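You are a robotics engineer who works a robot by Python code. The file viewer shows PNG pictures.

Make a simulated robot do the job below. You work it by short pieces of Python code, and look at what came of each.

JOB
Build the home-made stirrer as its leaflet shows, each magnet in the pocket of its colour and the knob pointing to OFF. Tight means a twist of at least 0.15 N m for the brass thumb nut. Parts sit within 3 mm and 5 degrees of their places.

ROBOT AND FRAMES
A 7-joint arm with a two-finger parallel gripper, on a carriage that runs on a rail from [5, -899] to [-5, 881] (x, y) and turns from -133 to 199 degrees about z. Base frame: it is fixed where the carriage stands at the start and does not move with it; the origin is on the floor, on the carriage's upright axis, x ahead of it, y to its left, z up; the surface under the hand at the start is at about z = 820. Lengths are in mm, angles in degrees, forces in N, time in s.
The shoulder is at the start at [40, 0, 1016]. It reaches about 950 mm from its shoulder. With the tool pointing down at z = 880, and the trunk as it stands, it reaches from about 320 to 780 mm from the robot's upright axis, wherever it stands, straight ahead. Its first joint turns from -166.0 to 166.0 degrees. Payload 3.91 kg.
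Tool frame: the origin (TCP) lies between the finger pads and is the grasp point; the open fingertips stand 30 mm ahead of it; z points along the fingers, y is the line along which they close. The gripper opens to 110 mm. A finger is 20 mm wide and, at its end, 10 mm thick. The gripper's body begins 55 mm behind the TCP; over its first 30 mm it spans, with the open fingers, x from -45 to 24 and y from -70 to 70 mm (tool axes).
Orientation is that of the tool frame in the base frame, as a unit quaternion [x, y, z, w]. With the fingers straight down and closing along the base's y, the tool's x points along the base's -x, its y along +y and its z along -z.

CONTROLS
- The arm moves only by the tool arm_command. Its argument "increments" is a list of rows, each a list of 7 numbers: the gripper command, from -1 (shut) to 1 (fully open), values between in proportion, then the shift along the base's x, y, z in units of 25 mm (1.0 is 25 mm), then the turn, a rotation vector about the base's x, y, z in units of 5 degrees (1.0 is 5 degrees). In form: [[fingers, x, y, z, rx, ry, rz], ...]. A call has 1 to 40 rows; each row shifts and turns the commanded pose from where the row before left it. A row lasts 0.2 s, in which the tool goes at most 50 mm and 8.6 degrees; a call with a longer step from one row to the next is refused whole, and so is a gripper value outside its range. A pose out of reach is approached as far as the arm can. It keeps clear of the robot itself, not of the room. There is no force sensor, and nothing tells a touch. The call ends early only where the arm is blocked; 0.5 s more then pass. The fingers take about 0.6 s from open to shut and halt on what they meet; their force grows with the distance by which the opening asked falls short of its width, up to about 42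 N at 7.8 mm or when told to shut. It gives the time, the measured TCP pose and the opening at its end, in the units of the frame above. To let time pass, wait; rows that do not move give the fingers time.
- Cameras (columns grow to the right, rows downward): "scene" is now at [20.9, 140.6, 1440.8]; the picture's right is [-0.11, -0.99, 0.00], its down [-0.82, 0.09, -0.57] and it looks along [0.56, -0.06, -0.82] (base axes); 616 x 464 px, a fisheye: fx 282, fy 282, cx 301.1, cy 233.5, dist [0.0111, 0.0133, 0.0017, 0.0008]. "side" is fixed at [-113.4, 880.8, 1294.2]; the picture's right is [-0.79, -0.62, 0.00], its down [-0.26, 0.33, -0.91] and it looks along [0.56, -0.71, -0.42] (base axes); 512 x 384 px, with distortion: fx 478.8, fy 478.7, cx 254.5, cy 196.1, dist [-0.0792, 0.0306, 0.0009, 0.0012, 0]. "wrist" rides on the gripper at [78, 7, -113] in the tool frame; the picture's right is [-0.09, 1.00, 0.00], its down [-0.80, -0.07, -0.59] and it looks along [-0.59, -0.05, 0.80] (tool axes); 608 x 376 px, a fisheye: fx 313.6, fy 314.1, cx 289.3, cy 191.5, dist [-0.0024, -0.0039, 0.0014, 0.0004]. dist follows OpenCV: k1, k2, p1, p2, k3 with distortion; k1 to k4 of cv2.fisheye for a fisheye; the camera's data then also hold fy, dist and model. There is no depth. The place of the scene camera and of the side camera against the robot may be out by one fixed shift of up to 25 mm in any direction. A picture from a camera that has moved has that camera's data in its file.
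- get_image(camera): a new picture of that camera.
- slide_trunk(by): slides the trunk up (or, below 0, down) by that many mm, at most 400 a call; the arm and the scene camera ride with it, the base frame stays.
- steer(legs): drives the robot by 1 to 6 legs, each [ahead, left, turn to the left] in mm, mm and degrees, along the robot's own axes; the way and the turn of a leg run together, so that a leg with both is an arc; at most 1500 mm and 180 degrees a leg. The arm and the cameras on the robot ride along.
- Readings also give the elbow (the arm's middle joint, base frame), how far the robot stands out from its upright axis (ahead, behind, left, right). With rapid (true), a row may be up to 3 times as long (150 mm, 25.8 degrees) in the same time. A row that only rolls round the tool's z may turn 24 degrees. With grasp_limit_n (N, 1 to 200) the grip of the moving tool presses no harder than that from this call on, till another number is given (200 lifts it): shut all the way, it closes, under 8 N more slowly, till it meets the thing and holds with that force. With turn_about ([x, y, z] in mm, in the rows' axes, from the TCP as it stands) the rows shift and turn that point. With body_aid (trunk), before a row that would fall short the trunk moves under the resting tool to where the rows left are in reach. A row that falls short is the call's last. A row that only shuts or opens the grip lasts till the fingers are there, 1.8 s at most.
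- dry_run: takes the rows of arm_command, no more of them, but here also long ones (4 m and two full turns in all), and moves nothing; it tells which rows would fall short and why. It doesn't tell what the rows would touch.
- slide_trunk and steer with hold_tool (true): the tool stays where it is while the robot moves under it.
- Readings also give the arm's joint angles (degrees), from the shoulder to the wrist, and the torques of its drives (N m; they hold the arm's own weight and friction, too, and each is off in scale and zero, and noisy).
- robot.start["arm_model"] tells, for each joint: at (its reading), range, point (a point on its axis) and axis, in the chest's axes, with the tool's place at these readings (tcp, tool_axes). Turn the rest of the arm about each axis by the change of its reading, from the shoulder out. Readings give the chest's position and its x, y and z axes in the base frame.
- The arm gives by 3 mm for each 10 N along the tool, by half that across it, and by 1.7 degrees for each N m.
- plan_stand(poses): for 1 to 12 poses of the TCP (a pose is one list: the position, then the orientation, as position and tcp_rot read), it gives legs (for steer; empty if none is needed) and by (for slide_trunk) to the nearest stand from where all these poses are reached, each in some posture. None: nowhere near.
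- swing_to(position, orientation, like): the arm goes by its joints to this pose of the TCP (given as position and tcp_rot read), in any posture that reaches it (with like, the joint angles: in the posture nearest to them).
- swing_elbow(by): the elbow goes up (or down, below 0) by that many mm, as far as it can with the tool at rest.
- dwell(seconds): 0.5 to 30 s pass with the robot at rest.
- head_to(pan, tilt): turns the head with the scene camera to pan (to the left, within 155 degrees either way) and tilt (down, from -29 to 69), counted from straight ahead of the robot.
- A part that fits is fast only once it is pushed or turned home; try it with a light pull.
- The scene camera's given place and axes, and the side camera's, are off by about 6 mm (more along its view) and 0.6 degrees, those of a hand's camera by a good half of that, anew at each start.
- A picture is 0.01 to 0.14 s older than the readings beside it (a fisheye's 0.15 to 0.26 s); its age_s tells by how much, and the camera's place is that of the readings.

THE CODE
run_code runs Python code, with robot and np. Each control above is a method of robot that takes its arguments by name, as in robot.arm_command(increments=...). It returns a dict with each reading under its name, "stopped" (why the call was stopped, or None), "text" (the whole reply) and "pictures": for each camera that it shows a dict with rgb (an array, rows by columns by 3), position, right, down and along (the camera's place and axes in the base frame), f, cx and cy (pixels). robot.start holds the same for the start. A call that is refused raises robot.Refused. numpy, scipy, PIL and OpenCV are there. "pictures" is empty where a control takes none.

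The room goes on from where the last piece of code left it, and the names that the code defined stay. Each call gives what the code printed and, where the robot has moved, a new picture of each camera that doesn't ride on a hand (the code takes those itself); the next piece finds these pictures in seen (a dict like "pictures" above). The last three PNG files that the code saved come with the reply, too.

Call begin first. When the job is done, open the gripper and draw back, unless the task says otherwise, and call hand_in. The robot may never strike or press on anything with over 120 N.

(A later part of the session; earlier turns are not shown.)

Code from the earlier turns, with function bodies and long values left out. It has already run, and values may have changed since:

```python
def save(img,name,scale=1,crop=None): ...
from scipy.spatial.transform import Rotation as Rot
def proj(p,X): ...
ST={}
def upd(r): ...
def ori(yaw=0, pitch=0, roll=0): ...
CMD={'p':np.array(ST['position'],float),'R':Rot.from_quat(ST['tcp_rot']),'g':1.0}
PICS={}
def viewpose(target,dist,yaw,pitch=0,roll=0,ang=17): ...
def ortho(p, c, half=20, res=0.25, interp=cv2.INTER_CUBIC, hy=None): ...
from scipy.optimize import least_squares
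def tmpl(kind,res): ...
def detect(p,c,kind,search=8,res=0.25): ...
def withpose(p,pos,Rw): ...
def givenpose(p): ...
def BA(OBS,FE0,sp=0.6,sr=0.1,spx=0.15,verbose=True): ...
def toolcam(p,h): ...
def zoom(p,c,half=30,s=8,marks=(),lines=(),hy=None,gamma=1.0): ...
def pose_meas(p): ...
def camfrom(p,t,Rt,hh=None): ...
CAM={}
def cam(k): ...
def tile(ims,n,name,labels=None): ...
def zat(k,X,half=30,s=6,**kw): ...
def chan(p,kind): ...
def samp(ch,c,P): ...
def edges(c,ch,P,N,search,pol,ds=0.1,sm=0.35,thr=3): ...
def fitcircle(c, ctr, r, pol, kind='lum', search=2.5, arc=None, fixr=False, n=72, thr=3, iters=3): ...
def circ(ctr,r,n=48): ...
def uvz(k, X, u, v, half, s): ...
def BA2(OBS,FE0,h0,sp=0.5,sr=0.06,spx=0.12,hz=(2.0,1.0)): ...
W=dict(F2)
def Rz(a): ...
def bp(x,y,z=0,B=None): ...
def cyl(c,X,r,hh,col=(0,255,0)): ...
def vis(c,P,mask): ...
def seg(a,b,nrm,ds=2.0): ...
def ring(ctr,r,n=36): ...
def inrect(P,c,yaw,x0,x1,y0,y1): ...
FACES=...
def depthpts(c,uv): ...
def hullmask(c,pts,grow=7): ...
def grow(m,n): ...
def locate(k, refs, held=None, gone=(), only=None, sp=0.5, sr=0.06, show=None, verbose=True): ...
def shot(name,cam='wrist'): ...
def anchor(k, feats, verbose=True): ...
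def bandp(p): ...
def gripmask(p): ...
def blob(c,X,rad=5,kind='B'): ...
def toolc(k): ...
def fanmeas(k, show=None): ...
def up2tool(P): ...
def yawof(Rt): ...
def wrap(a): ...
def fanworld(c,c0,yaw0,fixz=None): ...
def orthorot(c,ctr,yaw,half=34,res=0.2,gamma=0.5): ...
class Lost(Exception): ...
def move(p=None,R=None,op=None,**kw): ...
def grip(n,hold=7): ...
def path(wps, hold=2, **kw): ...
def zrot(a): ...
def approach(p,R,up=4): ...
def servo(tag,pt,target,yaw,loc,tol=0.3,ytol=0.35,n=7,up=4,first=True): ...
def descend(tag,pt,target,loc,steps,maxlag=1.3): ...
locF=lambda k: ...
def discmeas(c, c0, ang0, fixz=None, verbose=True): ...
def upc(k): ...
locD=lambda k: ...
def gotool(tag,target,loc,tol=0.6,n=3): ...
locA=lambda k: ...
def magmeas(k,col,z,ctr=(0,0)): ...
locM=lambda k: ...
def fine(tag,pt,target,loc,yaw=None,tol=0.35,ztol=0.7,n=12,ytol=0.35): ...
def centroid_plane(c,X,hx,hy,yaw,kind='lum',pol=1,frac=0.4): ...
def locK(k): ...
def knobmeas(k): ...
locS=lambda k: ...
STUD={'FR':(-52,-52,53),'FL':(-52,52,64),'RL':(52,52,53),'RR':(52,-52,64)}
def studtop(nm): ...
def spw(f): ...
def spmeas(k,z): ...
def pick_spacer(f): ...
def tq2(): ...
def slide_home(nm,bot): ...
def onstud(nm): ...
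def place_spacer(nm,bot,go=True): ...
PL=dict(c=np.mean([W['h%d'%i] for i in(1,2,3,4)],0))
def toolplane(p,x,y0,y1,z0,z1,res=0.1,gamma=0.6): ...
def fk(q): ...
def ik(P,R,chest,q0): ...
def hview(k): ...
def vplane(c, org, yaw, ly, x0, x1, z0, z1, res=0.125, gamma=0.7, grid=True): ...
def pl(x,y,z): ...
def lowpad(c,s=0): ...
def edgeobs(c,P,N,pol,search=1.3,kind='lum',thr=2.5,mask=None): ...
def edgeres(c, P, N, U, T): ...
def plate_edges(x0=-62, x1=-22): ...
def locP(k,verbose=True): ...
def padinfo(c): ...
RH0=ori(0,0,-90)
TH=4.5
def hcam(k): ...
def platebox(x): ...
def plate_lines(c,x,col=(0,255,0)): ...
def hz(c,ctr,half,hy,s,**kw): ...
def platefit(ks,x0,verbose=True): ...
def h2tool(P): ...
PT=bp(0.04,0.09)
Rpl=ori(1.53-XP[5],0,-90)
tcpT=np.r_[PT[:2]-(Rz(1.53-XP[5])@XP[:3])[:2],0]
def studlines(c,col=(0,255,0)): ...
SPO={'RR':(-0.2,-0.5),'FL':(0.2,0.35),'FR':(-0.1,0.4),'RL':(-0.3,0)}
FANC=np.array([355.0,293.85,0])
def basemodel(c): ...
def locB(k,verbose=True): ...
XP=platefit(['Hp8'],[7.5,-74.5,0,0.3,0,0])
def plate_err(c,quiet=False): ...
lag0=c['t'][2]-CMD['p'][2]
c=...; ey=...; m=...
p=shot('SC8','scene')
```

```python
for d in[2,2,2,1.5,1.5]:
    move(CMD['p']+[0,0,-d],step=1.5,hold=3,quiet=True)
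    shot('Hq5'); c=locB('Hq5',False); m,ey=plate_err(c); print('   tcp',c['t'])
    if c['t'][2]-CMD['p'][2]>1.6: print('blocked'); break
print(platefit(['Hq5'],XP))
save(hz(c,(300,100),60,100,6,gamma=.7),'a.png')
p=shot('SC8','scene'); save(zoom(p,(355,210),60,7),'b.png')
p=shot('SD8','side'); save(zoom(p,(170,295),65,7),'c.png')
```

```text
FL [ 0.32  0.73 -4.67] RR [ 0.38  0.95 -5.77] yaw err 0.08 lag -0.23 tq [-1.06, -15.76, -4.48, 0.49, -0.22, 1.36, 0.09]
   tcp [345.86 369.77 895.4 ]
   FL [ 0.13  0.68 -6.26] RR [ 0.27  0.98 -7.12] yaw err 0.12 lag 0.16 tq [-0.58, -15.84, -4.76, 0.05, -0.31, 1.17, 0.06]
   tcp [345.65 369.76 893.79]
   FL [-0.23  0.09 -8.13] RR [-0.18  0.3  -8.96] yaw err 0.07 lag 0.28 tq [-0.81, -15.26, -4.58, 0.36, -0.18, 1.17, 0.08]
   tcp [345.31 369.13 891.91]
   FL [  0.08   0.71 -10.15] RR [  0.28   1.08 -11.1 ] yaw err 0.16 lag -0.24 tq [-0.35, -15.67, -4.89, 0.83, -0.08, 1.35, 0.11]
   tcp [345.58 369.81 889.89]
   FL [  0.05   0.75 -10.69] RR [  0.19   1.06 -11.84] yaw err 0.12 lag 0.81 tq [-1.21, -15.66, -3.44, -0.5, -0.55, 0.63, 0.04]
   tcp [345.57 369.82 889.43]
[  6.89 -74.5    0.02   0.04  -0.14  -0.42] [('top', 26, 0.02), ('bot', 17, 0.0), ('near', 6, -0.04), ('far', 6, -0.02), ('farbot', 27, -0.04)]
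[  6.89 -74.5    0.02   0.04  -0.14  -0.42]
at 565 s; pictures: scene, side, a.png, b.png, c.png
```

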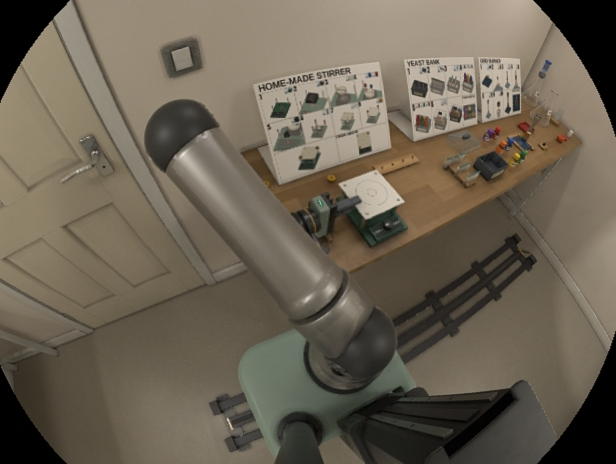

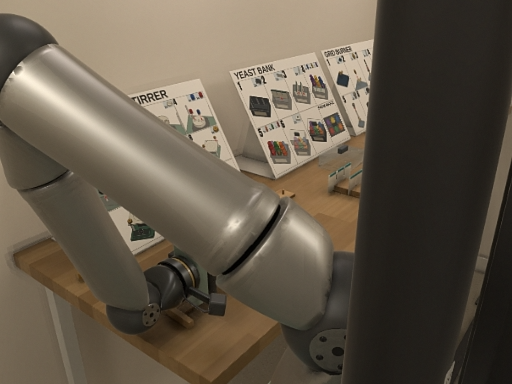

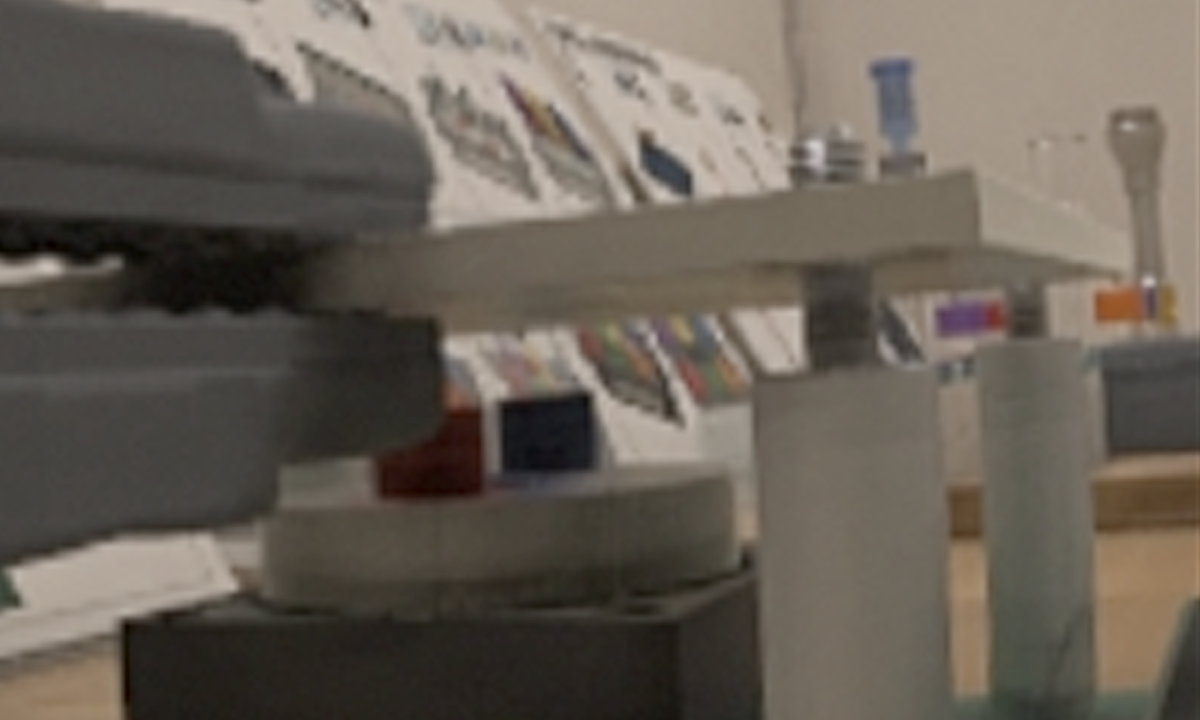

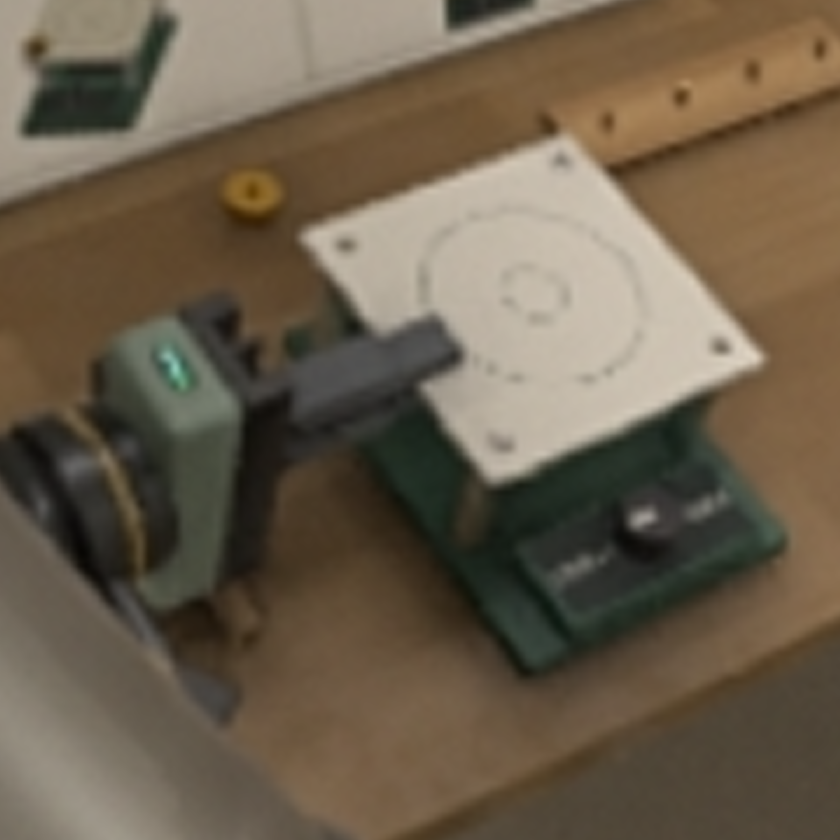

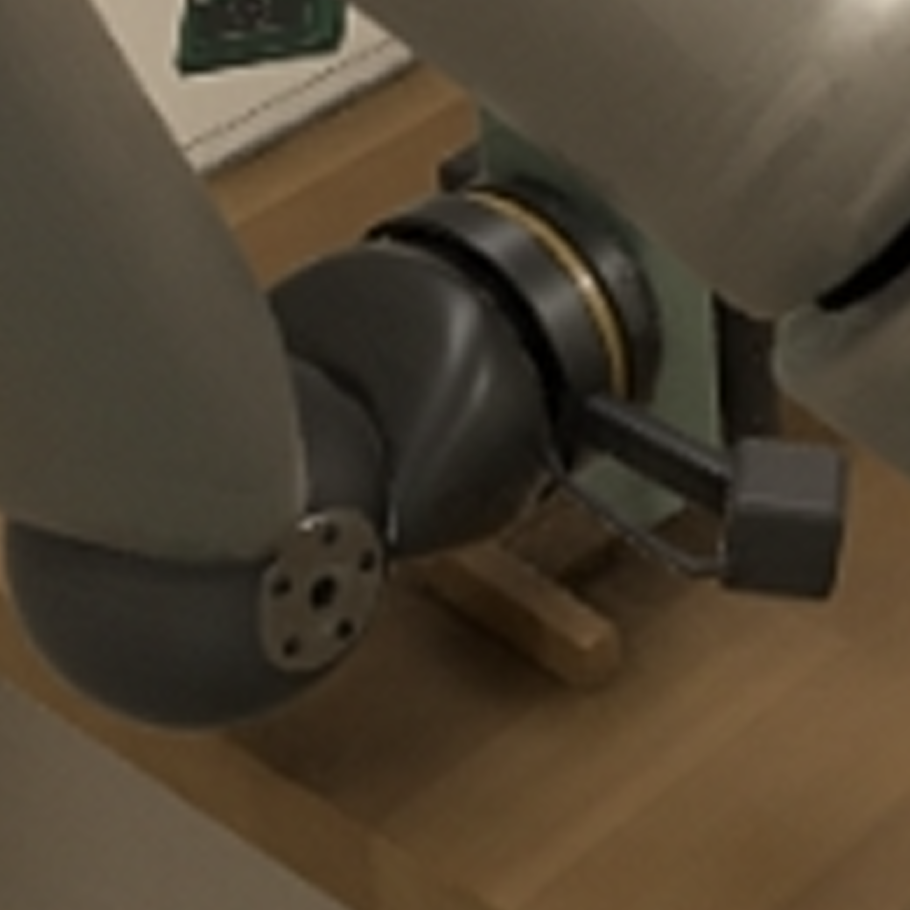

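```python
move(CMD['p']+[0,-0.3,1.0],step=1.5,hold=2)
ims=[]
for op in[8,12,16,20,26]:
    move(op=op,hold=2,quiet=True); shot('Hq6'); print(ST['opening'],ST['joint torques'])
    if op in(8,16,26): ims.append(hz(cam('Hq6'),(295,100),40,100,6,gamma=.7))
tile(ims,1,'a.png')
p=shot('SC8','scene'); save(zoom(p,(365,205),45,8),'b.png')
```

```text
t 565.4 pos [346.2, 369.5, 889.5] op 4.5 err [ 1.2   0.69 -0.12] [0.16 0.08 0.25] q [-27.9, 49.9, -24.0, 139.3, -82.0, 70.8, 93.7] stopped None
6.9 [-1.68, -15.22, -3.78, 0.13, -0.2, 1.27, 0.07]
12.2 [-1.43, -15.8, -3.86, 0.08, -0.17, 1.2, 0.04]
16.0 [-1.56, -15.76, -4.16, 0.38, -0.21, 1.21, 0.13]
20.0 [-1.26, -15.38, -3.58, 0.55, -0.18, 0.77, 0.0]
26.4 [-1.34, -15.66, -3.78, 0.17, -0.21, 1.15, 0.11]
at 570 s; pictures: scene, side, a.png, b.png
```

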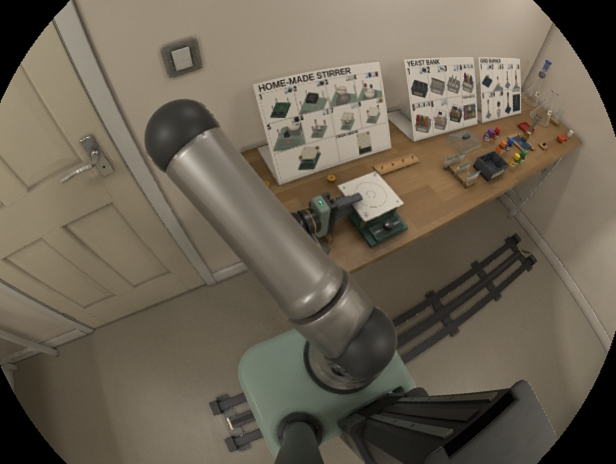

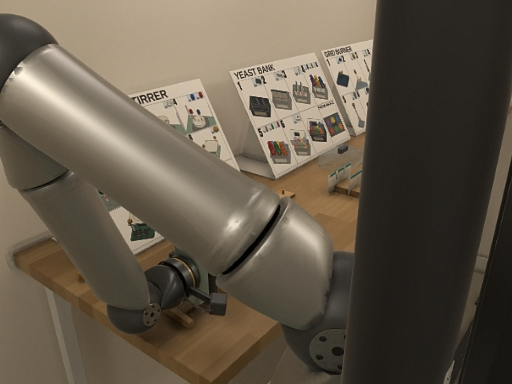

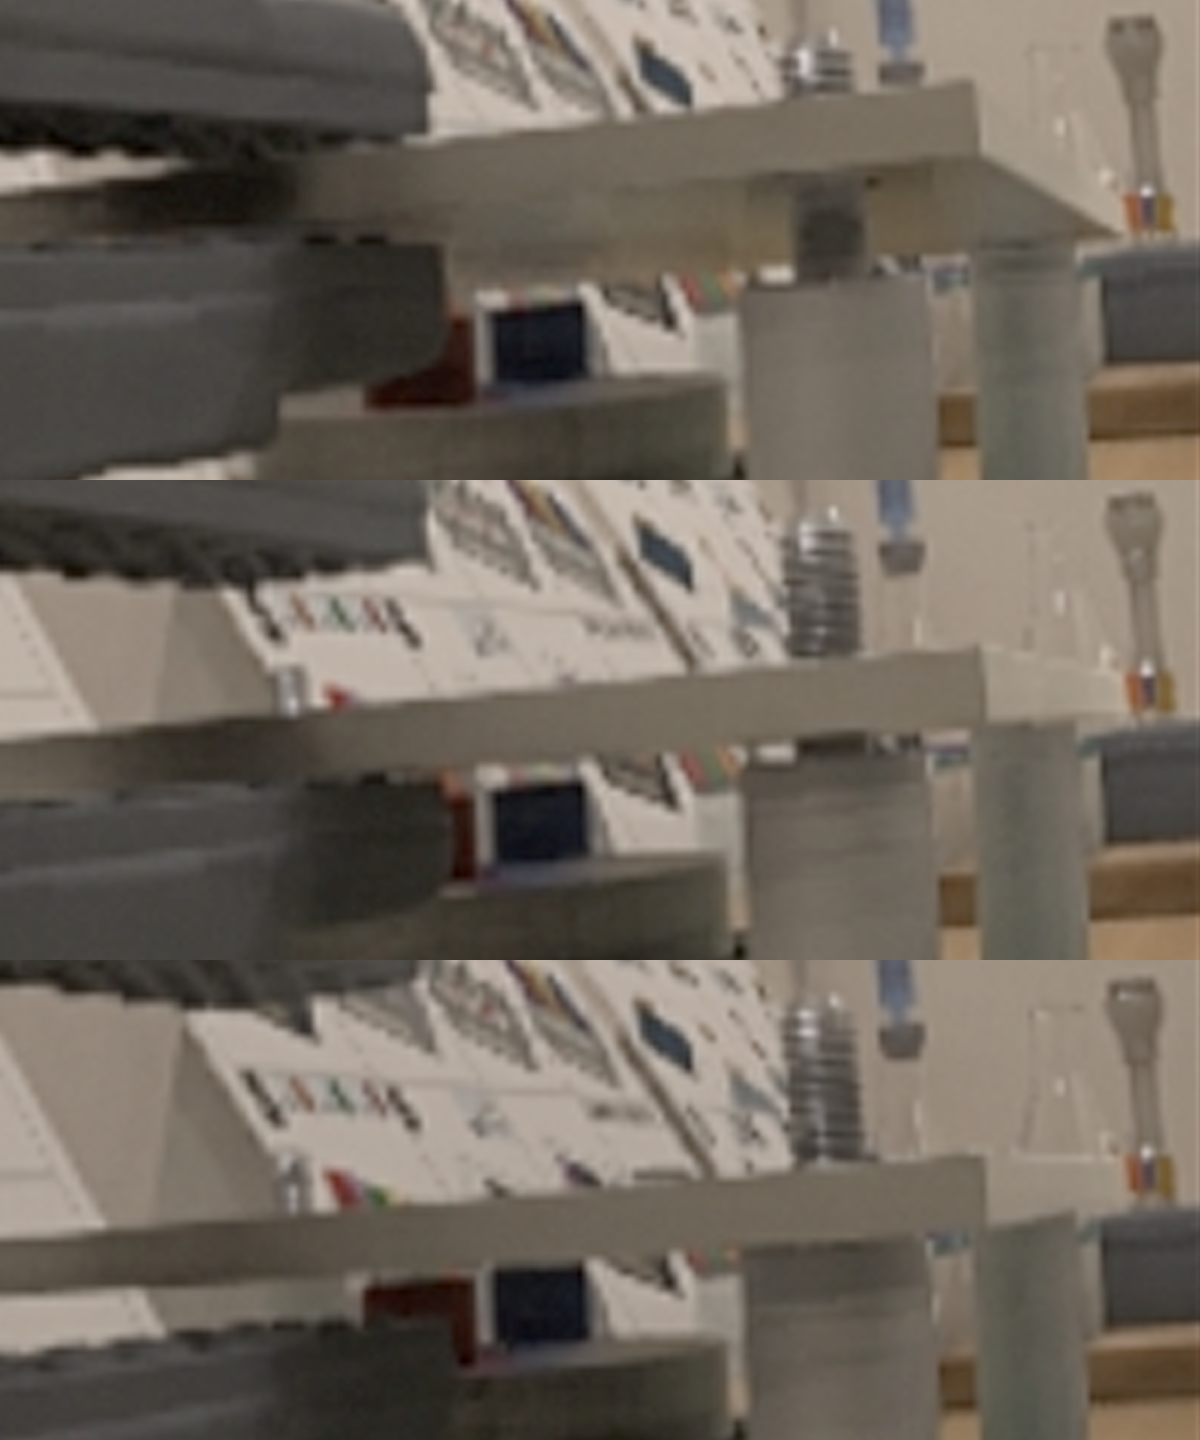

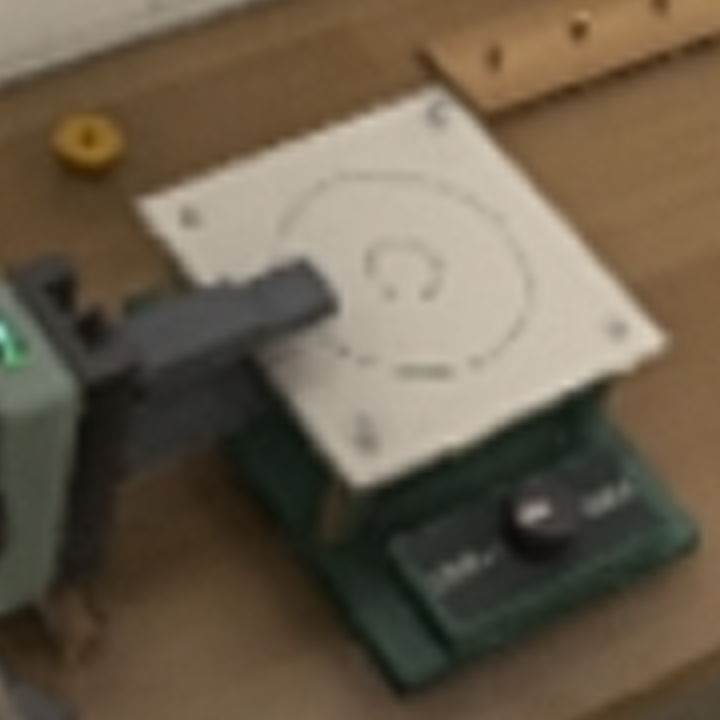

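```python
move(op=34,hold=2,quiet=True)
move(CMD['p']+[0,0,3],step=2,hold=1,quiet=True)
move(CMD['p']+[-1,45,0],step=6,hold=3)
shot('Hq7'); c=cam('Hq7'); save(hz(c,(320,115),70,115,5,gamma=.7),'a.png')
move(CMD['p']+[0,15,0],step=8,quiet=True)
move([350,500,1030],step=15,quiet=True)
r=upd(robot.swing_to(position=[400,440,1060],orientation=[0,1,0,0],like=[17,5,0,115,0,60,-17])); print(r['text'])
CMD['p']=np.array([400,440,1060.]); CMD['R']=ori(0)
```

```text
t 573.8 pos [344.9, 412.4, 891.6] op 34.3 err [ 0.9  -1.41 -1.02] [0.16 0.16 0.17] q [-32.2, 48.2, -20.4, 138.8, -74.6, 74.0, 90.8] stopped None
time: 580.1
position: [399.8, 439.3, 1059.3]
tcp_rot: [-0.001, 1.0, 0.0, 0.001]
opening: 34.3
joint angles: [4.0, 0.8, -13.1, 116.4, 0.3, 62.6, -17.7]
joint torques: [-1.23, -9.3, -0.93, -8.03, -0.25, 0.01, 0.11]
elbow: [77.6, 539.9, 1394.6]
trunk travel left (down, up): [-461.0, 129.0]
robot x, y, heading: [-1.4, 555.7, -0.6]
stands out: [455.0, 209.0, 538.0, 1665.0]
chest position: [-2.5, 553.4, 1016.9]
chest axes: [[1.0, -0.0075, 0.0], [0.0075, 1.0, 0.0001], [0.0, -0.0001, 1.0]]
head pan, tilt: [-25.0, 58.1]
at 580 s; pictures: scene, side, a.png
```

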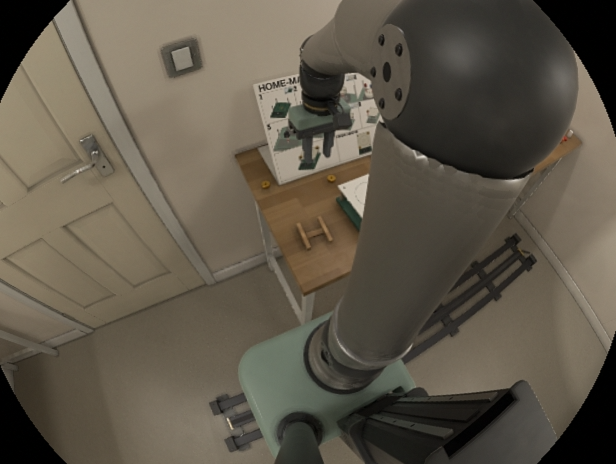

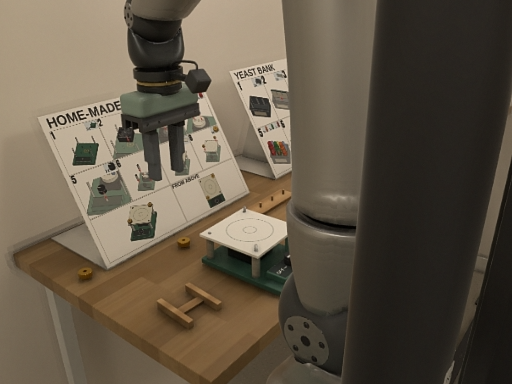

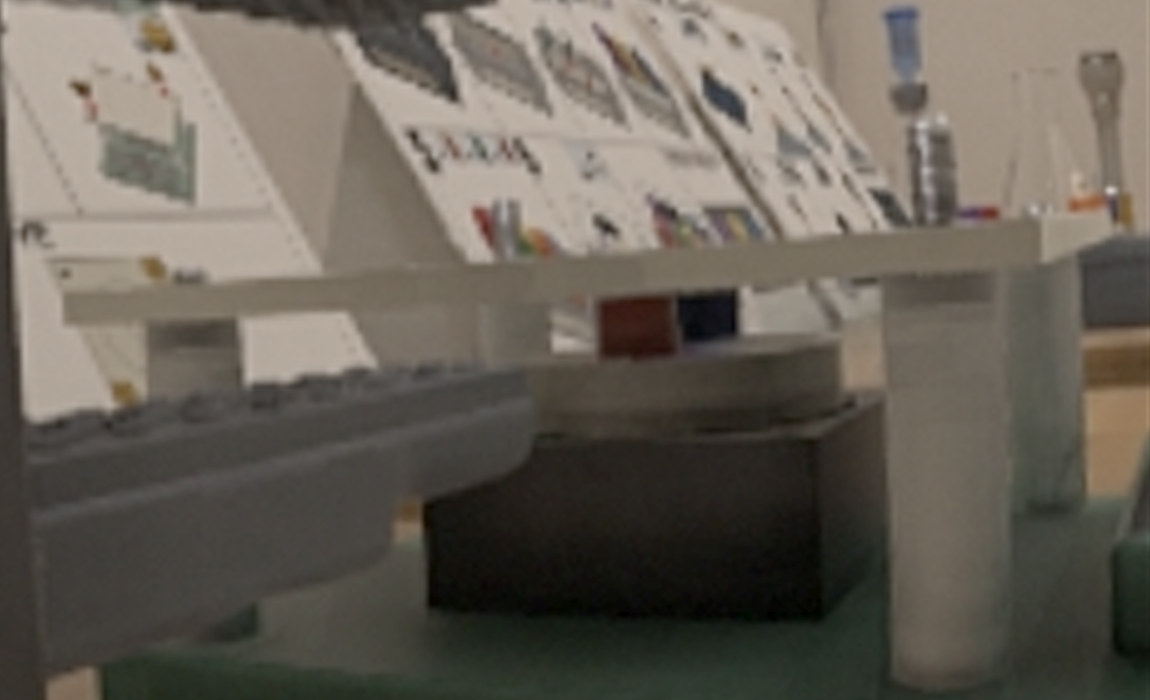

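```python
WS=['nA','nB']
FACES.pop('plate',None); FACES.pop('fan',None); FACES.pop('top',None)
def topfit(c,x0,fixz=None,verbose=True):
    # pose (x,y,z,yaw) of the top plate from its edges and printed circles
    x=np.array(x0,float); ch=chan(c,'lum'); mk=gripmask(c)
    if c.get('held') is not None: mk=mk|hullmask(camfrom(c,np.zeros(3),Rot.identity()),c['held'],3)
    for it in range(2):
        Rm=Rz(x[3]); O=[]
        for P,N in(seg([65.1,-50,0],[65.1,50,0],[1,0,0],3),seg([-65.1,-50,0],[-65.1,50,0],[-1,0,0],3),seg([-50,65.1,0],[50,65.1,0],[0,1,0],3),seg([-50,-65.1,0],[50,-65.1,0],[0,-1,0],3)):
            Pw=x[:3]+P@Rm.T; ok=vis(c,Pw,mk)
            if ok.sum()<5: continue
            E,o,gm=edges(c,ch,Pw[ok],(N@Rm.T)[ok],2.0 if it==0 else 0.9,-1,thr=8)
            if o.sum()>3: O.append((P[ok][o],np.cross([0,0,1],N[ok][o]),proj(c,E[o])))
        for r in RC:
            P,N=ring([0,0,0],r,int(2*r)); Pw=x[:3]+P@Rm.T; ok=vis(c,Pw,mk)
            if ok.sum()<5: continue
            s=np.arange(-2.5,2.51,0.1); v,o=samp(ch,c,Pw[ok][:,None,:]+s[None,:,None]*(N@Rm.T)[ok][:,None,:])
            w=np.clip(np.median(v,1)[:,None]-v-6,0,None); o&=w.max(1)>10; d=(w@s)/np.maximum(w.sum(1),1e-6)
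            if o.sum()>3: O.append((P[ok][o],np.cross([0,0,1],N[ok][o]),proj(c,(Pw[ok]+d[:,None]*(N@Rm.T)[ok])[o])))
        P=np.vstack([o[0] for o in O]);T=np.vstack([o[1] for o in O]);U=np.vstack([o[2] for o in O])
        f=lambda x:np.r_[edgeres(c,x[:3]+P@Rz(x[3]).T,None,U,T@Rz(x[3]).T)/0.2,0 if fixz is None else (x[2]-fixz)*300]
        s=least_squares(f,x,loss='cauchy'); x=s.x
    if verbose: print('  plate',x,'n',len(P),'med res %.2f'%(0.2*np.median(np.abs(s.fun))))
    return x
c=cam('V7'); ch=chan(c,'lum'); RC=[]
for r0 in(12.8,43.5):
    P,N=ring(PL['c'],r0,60); s=np.arange(-3,3.01,0.1); v,o=samp(ch,c,P[:,None,:]+s[None,:,None]*N[:,None,:]); w=np.clip(np.median(v,1)[:,None]-v-6,0,None); RC.append(r0+np.median((w@s)/np.maximum(w.sum(1),1e-6)))
print(RC); topfit(c,np.r_[PL['c'],PL['yaw']])
TOP=np.r_[PT[:2],884.3,1.53]
move([355,300,1000],ori(1.5),op=70,hold=3,quiet=True); shot('N0'); c=anchor('N0',WS); topfit(c,TOP)
for nm,yaws in(('RR',(-178.5,91.5)),('FL',(91.5,1.5))):
    T=studtop(nm)
    for yw in yaws:
        move([T[0]-0.5,T[1],960],quiet=True)
        y0=yawof(CMD['R']); y0=y0-360 if y0>150 else y0
        for yy_ in np.linspace(y0,yw,int(abs(yw-y0)/90)+2)[1:]: move(R=ori(yy_),astep=15,quiet=True)
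        move([T[0]-0.5,T[1],938],step=8,hold=3,quiet=True)
        k='N%s%d'%(nm,round(yw)); shot(k); print(k,ST['joint angles']); topfit(cam(k),TOP)
print([k for k in PICS if k[0]=='N'])
tile([PICS[k]['rgb'][:240] for k in PICS if k[0]=='N'],2,'a.png')
```

```text
[np.float64(12.13599345566035), np.float64(42.9386253754188)]
  plate [343.39 467.45 838.39  -4.57] n 215 med res 0.11
anchor N0 ['nB'] res [0.15] d [ 0.11  1.14  0.16  0.03 -0.01  0.03] tcp [ 354.24  299.72 1000.74] -cmd [-0.76 -0.28  0.74]
  plate [355.28 294.49 884.41   1.8 ] n 212 med res 0.11
NRR-178 [-5.5, 37.3, -60.1, 107.3, 38.0, 58.1, 107.0]
  plate [355.97 293.53 885.05   1.89] n 114 med res 0.14
NRR92 [37.4, 23.6, -2.2, 107.3, 0.9, 49.3, -131.8]
  plate [355.19 294.76 885.25   1.97] n 113 med res 0.10
NFL92 [35.9, 5.4, -1.9, 133.7, -0.1, 41.0, -129.4]
  plate [354.71 293.5  885.13   1.93] n 161 med res 0.13
NFL2 [31.8, 5.4, -6.3, 133.8, 0.9, 40.9, -40.6]
  plate [355.29 294.92 883.9    1.69] n 105 med res 0.14
['N0', 'NRR-178', 'NRR92', 'NFL92', 'NFL2']
at 603 s; pictures: scene, side, a.png
```

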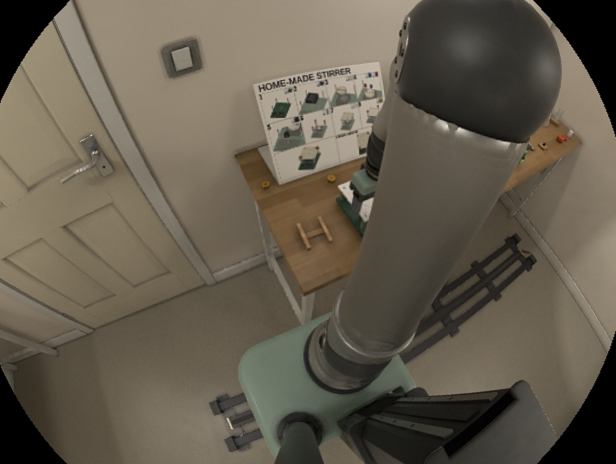

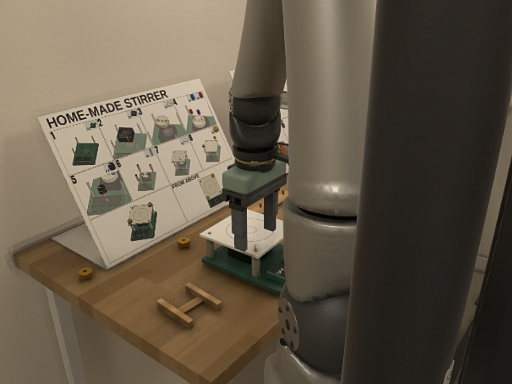

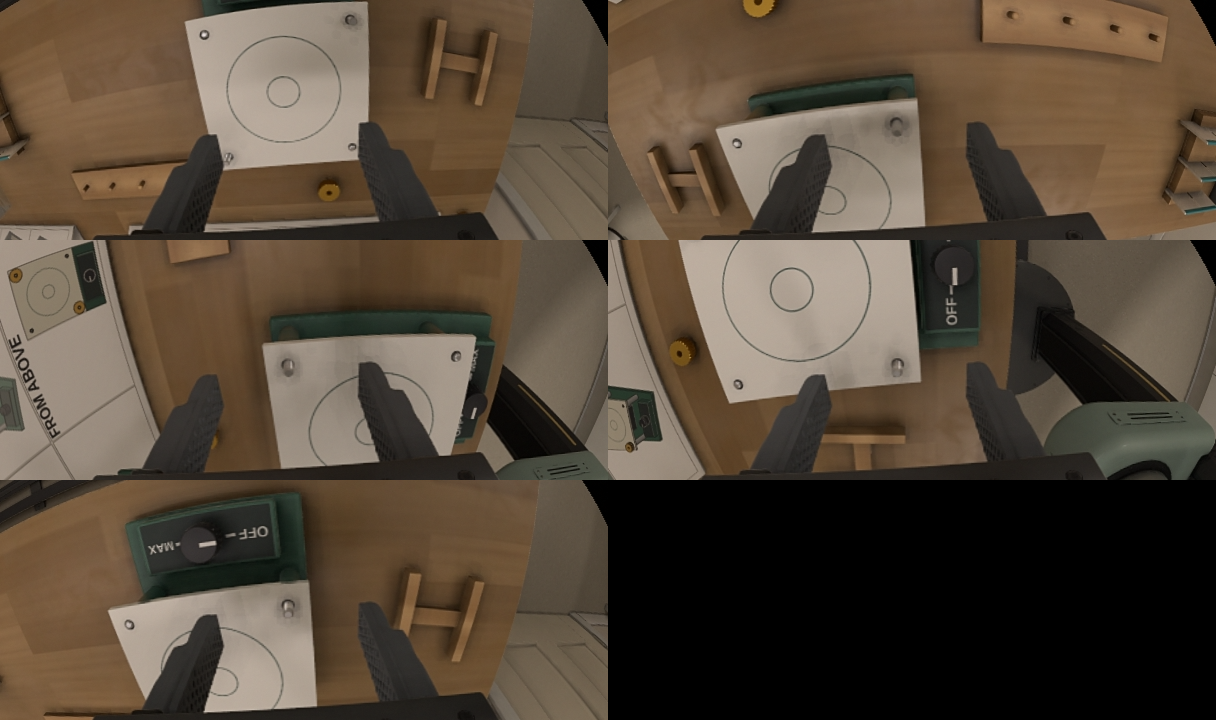

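```python
TOP0=np.array([355.28,294.49,884.5,1.85]); RC=[12.1,43.0]
def locT(k,verbose=False):
    p=PICS[k]; t,Rt=pose_meas(p); c=camfrom(p,t,Rt); x=topfit(c,TOPW,verbose=False)
    Rc=zrot(TOP0[3]-x[3]); t2=TOP0[:3]+Rc.apply(t-x[:3]); c=camfrom(p,t2,Rc*Rt); c['seen']=x; CAM[k]=c
    if verbose: print('  plate seen at',x,'tcp',t2)
    return c
TOPW=TOP0.copy()
ims=[];lab=[]
for nm,k in(('RR','NRR-178'),('RR','NRR92'),('RR','N0'),('FL','NFL92'),('FL','NFL2'),('FL','N0')):
    c=locT(k,True); T=studtop(nm); sx,sy=STUD[nm][:2]
    hole=TOP0[:3]+Rz(TOP0[3])@[sx,sy,0]
    ims.append(zoom(c,proj(c,T-[0,0,7])[0],15,14,lines=[(proj(c,circ(T-[0,0,0.7],2.3)),(0,255,0)),(proj(c,circ(hole,3.45)),(255,255,0))])); lab.append(k)
tile(ims,3,'a.png',lab)
tile([zat('Hh1',W['nB']-[0,0,7],20,14,gamma=.7),zat('L3',W['nA']-[0,0,7],20,14,gamma=.7),zat('G16',W['nB']-[0,0,7],28,10,gamma=.7),zat('NFL92',W['nB']-[0,0,7],20,14,gamma=.7)],2,'b.png')
```

```text
plate seen at [355.94 293.56 884.97   1.89] tcp [408.98 243.78 939.24]
  plate seen at [355.17 294.82 885.14   1.94] tcp [408.37 243.88 938.1 ]
  plate seen at [355.19 293.25 884.13   1.81] tcp [ 354.21  299.82 1000.95]
  plate seen at [354.78 293.51 885.     1.96] tcp [301.76 344.69 939.2 ]
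  plate seen at [355.26 294.92 883.91   1.72] tcp [300.49 345.5  939.06]
  plate seen at [355.19 293.25 884.13   1.81] tcp [ 354.21  299.82 1000.95]
at 603 s; pictures: a.png, b.png
```

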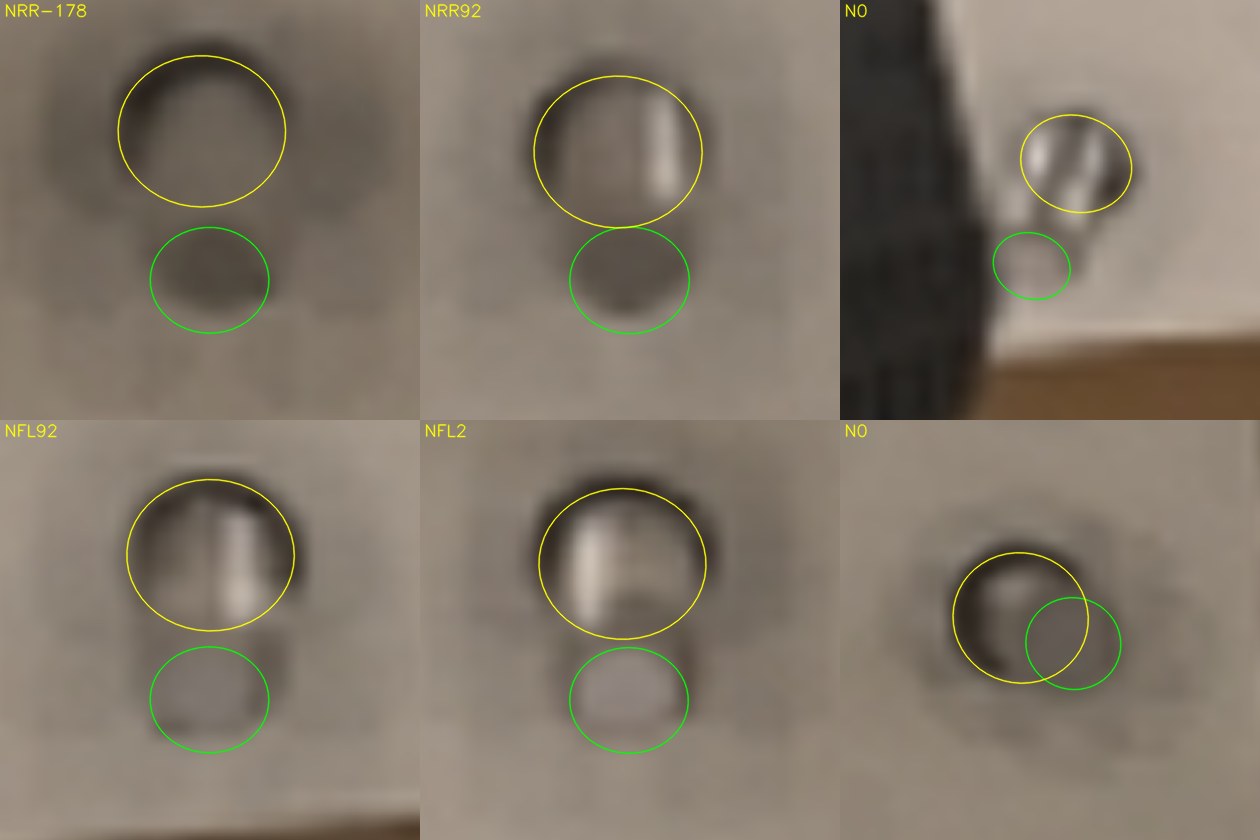

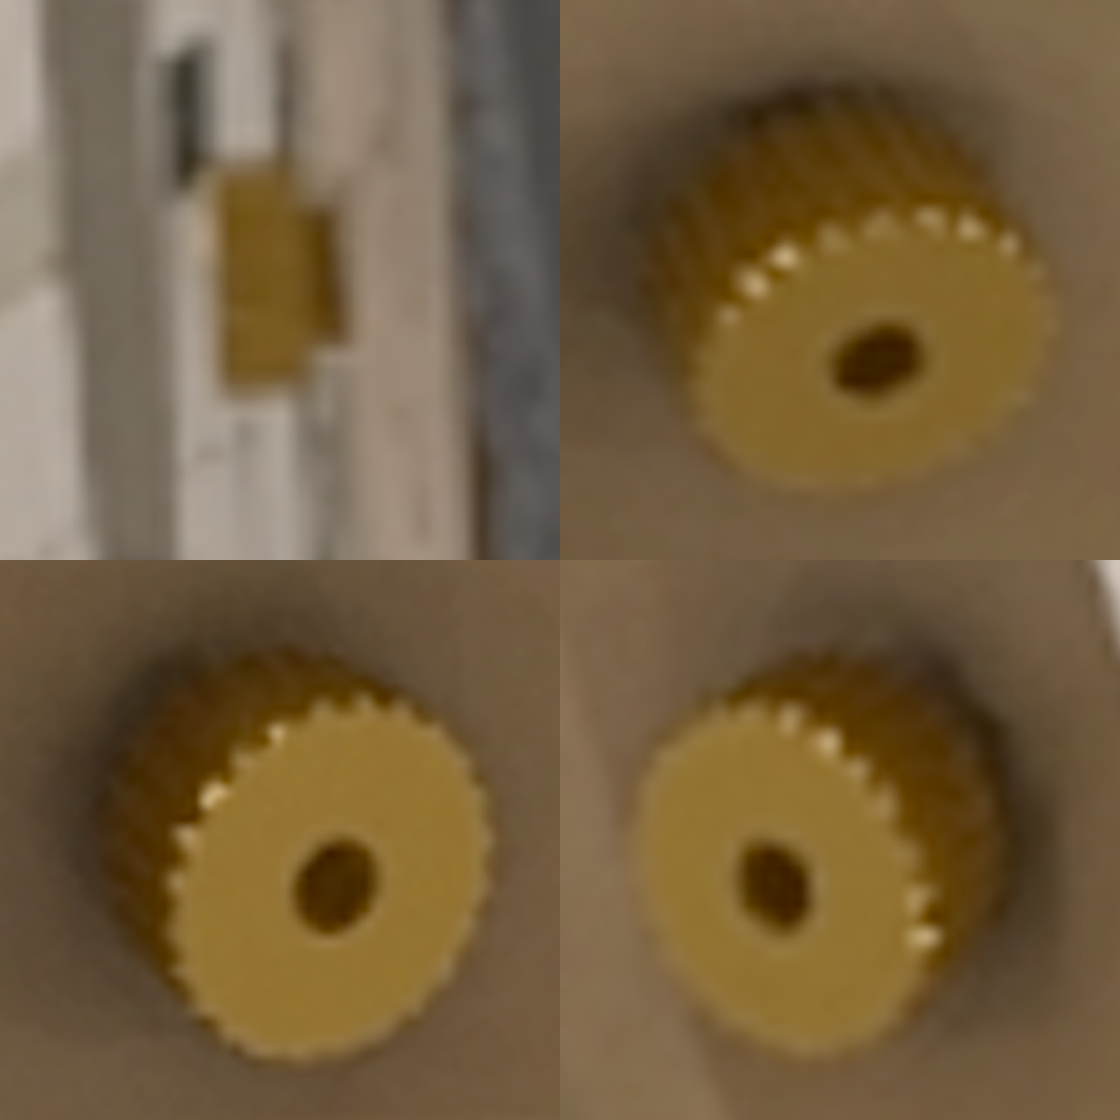

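```python
STOP={nm:np.r_[studtop(nm)[:2],896.5] for nm in('FL','RR')}
NUTH=up2tool(np.vstack([circ([0,0,z],14,10) for z in(-35,-18)]))
def nutmeas(k,z,x0=(0,0)):
    cc=upc(k); d=fitcircle(cc,[x0[0],x0[1],z],2.75,1,'R',search=1.6,thr=2)
    print(k,'nut hole',d['c'],'%.2f %.2f'%(d['r'],d['q'])); return d
X=W['nB']
move([CMD['p'][0],CMD['p'][1],955],op=44,quiet=True)
move([X[0]-0.5,X[1],955],ori(0),quiet=True)
move([X[0]-0.5,X[1],885],step=12,hold=3,quiet=True)
shot('P0'); c=anchor('P0',WS); e=np.array([X[0],X[1],885])-c['t']
move(CMD['p']+e+[0,0,-30],step=8,hold=2,quiet=True)
def locN(f):
    def loc(k):
        p=PICS[k]; t,Rt=pose_meas(p); c=camfrom(p,t,Rt); d=fitcircle(c,W[f],2.75,1,'R',search=2.0,thr=2)
        c=camfrom(p,t+W[f]-d['c'],Rt); CAM[k]=c; return c
    return loc
c=gotool('P1',[X[0],X[1],853.5],locN('nB'),tol=0.7,n=4)
grip(25)
shot('P2'); c=locate('P2','P1',held=NUTH); nz=833.5-c['t'][2]; nutmeas('P2',nz)
move(CMD['p']+[0,0,15],step=5,hold=2); shot('P3'); d=nutmeas('P3',nz); WS.remove('nB')
cc=upc('P3'); save(zoom(cc,proj(cc,[0,0,-25])[0],45,8,lines=cyl(cc,d['c'],12,-9.5),gamma=.7),'a.png')
```

```text
anchor P0 ['nA', 'nB'] res [0.1  0.08] d [-0.24  0.37 -0.91 -0.02  0.01 -0.01] tcp [490.5  336.04 885.35] -cmd [-0.17  1.58  0.35]
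  at [492.33 333.17 855.23] err [-1.16  1.29 -1.73]
  at [491.41 334.13 853.36] err [-0.24  0.33  0.14]
 t 612.6 pos [491.1, 334.9, 853.0] op 22.3 err [ 0.81  0.86 -0.1 ] [-0.11  0.   -0.11] q [23.6, 34.1, -2.2, 105.9, 1.8, 39.9, -27.2] stopped None
locate P2 n 5947 corr 0.987 d [-0.21  0.18  0.3   0.04  0.05  0.02] tcp [490.46 334.63 853.54] -cmd [0.17 0.59 0.44]
P2 nut hole [  0.71  -0.17 -20.04] 3.11 1.00
 t 613.7 pos [489.9, 334.5, 869.0] op 22.3 err [-0.39  0.46  0.9 ] [-0.11  0.   -0.11] q [23.6, 32.5, -2.3, 105.7, 1.7, 41.8, -27.2] stopped None
P3 nut hole [  0.73  -0.14 -20.04] 3.15 1.00
at 614 s; pictures: scene, side, a.png
```

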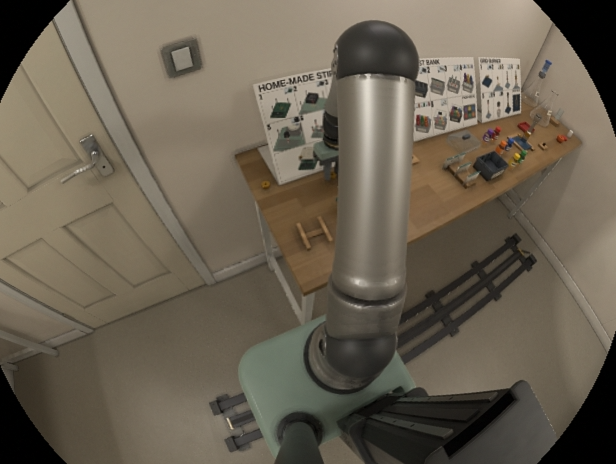

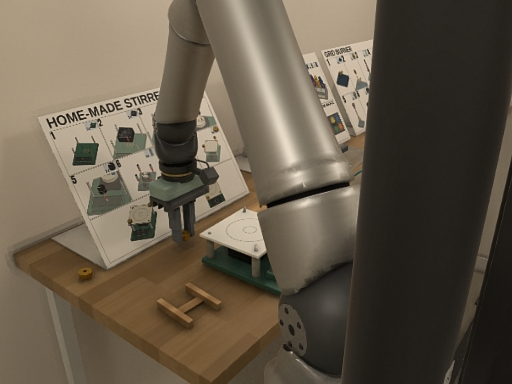

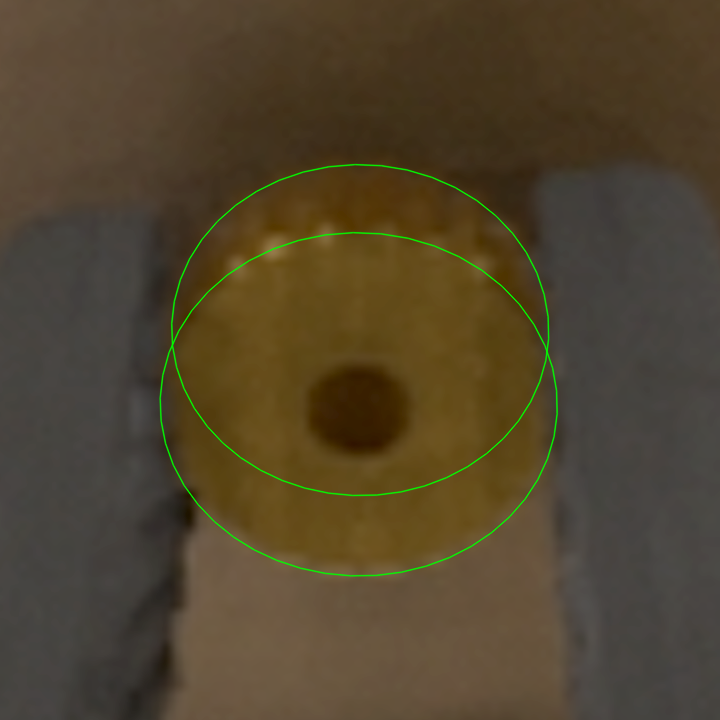

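```python
nb=np.array([0.72,-0.12,nz-13.5])
def locTn(k): PICS[k]['held']=NUTH; return locT(k)
T=STOP['RR']
move([485,334,945],step=10,quiet=True)
move([T[0],T[1]-0.7,945],ori(91.5),step=10,astep=7,quiet=True)
move([T[0],T[1]-0.7,934],step=5,hold=2,quiet=True)
c,e,ok=fine('S',nb,T+[0,0,2],locTn,tol=0.55,ztol=0.9); print(ok,c['seen'])
a=c['rgb'][:240]
if ok: c=descend('S',nb,T,locTn,[1.5,1,1,1,1,1,1],maxlag=1.7)
save(np.vstack([a,c['rgb'][:240]]),'a.png',2); nutmeas('S',nz)
```

```text
fine 0 [-0.26  1.42 -2.29] 0.00
  fine 1 [-0.52 -1.07 -0.52] 0.00
  fine 2 [-0.03  0.02 -0.55] 0.00
True [354.75 295.01 884.1    2.15]
  down: part - seat [-0.01 -0.32  0.13] lag -0.92 yaw 91.01 tq [-17.51, -6.98]
  down: part - seat [-0.47 -0.93  0.22] lag 0.17 yaw 91.13 tq [-17.07, -6.94]
  down: part - seat [-0.5  -1.16 -0.94] lag 0.01 yaw 91.07 tq [-17.42, -6.78]
  down: part - seat [ 0.05 -0.12 -2.25] lag -0.31 yaw 91.15 tq [-17.41, -6.82]
  down: part - seat [-0.01 -0.18 -3.43] lag -0.49 yaw 91.12 tq [-17.45, -6.9]
  down: part - seat [-0.07 -0.27 -4.36] lag -0.42 yaw 91.06 tq [-17.2, -6.61]
  down: part - seat [ 0.09 -0.15 -4.77] lag 0.18 yaw 91.17 tq [-17.17, -6.87]
S nut hole [  0.73  -0.11 -20.04] 3.16 1.00
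at 626 s; pictures: scene, side, a.png
```

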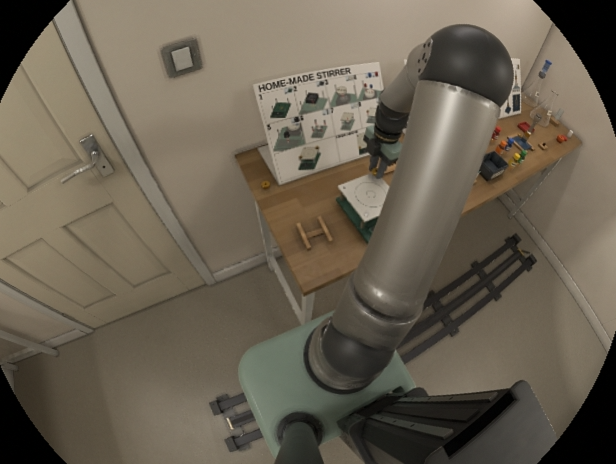

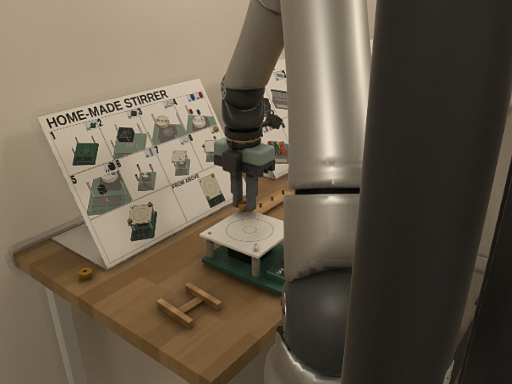

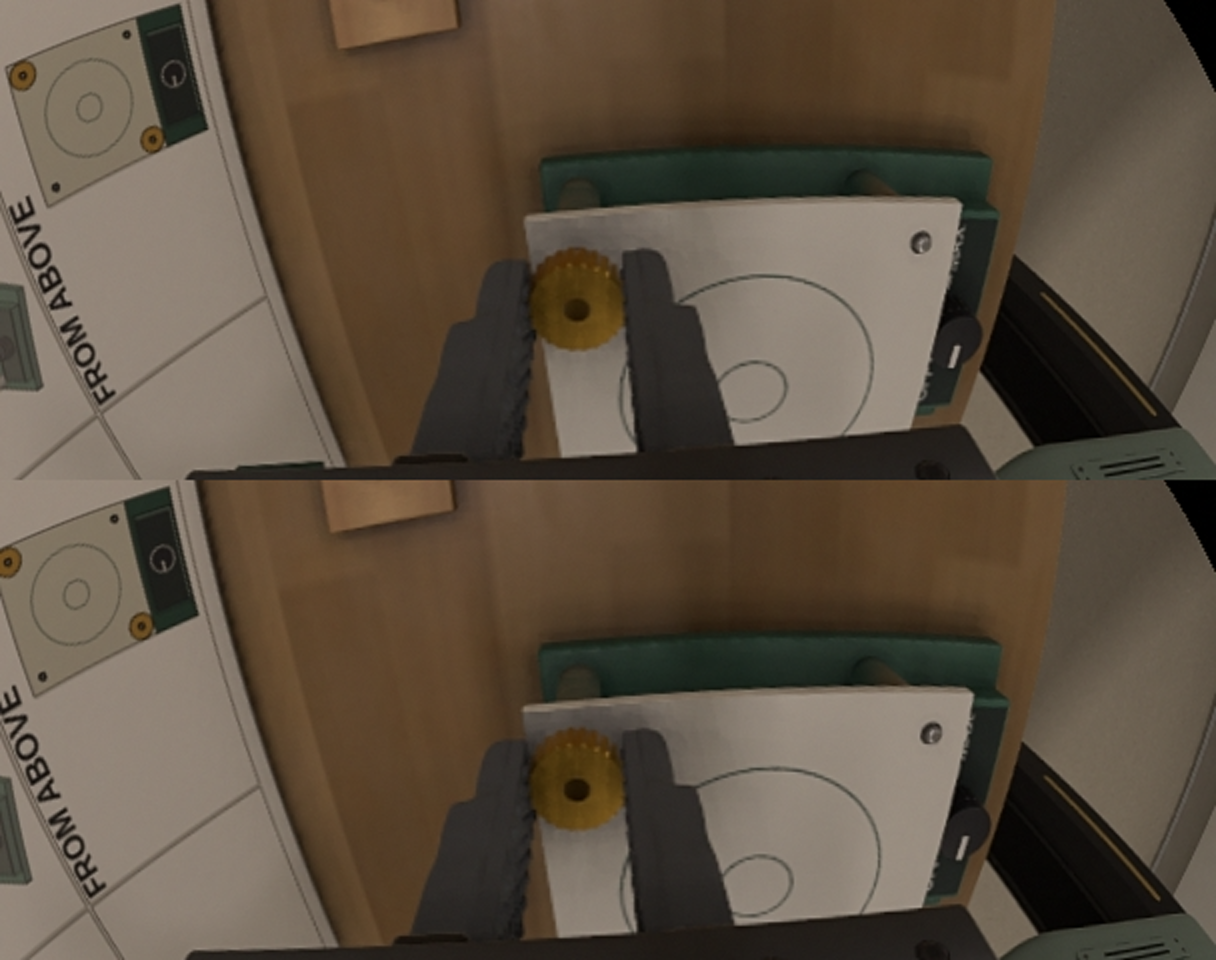

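```python
c=descend('S',nb,T,locTn,[1,1,1,1,1,1,1],maxlag=1.5); nutmeas('S',nz); print(ST['joint torques'],ST['joint angles'])
```

```text
down: part - seat [ 0.14 -0.04 -5.92] lag -0.15 yaw 91.24 tq [-17.14, -6.88]
  down: part - seat [ 0.04 -0.27 -6.91] lag -0.15 yaw 91.11 tq [-16.75, -6.95]
  down: part - seat [ 0.09 -0.43 -7.89] lag -0.13 yaw 91.05 tq [-16.06, -6.22]
  down: part - seat [ 0.09 -0.42 -7.88] lag 0.89 yaw 91.06 tq [-15.94, -6.16]
  down: part - seat [ 0.13 -0.42 -7.83] lag 1.94 yaw 91.07 tq [-15.15, -5.58]
  blocked
S nut hole [  0.74  -0.12 -20.04] 3.15 1.00
[-1.49, -15.15, -0.17, -5.58, -0.4, 0.0, 0.12] [50.6, 25.6, 13.8, 108.0, -7.9, 47.3, -124.5]
at 630 s; pictures: scene, side
```

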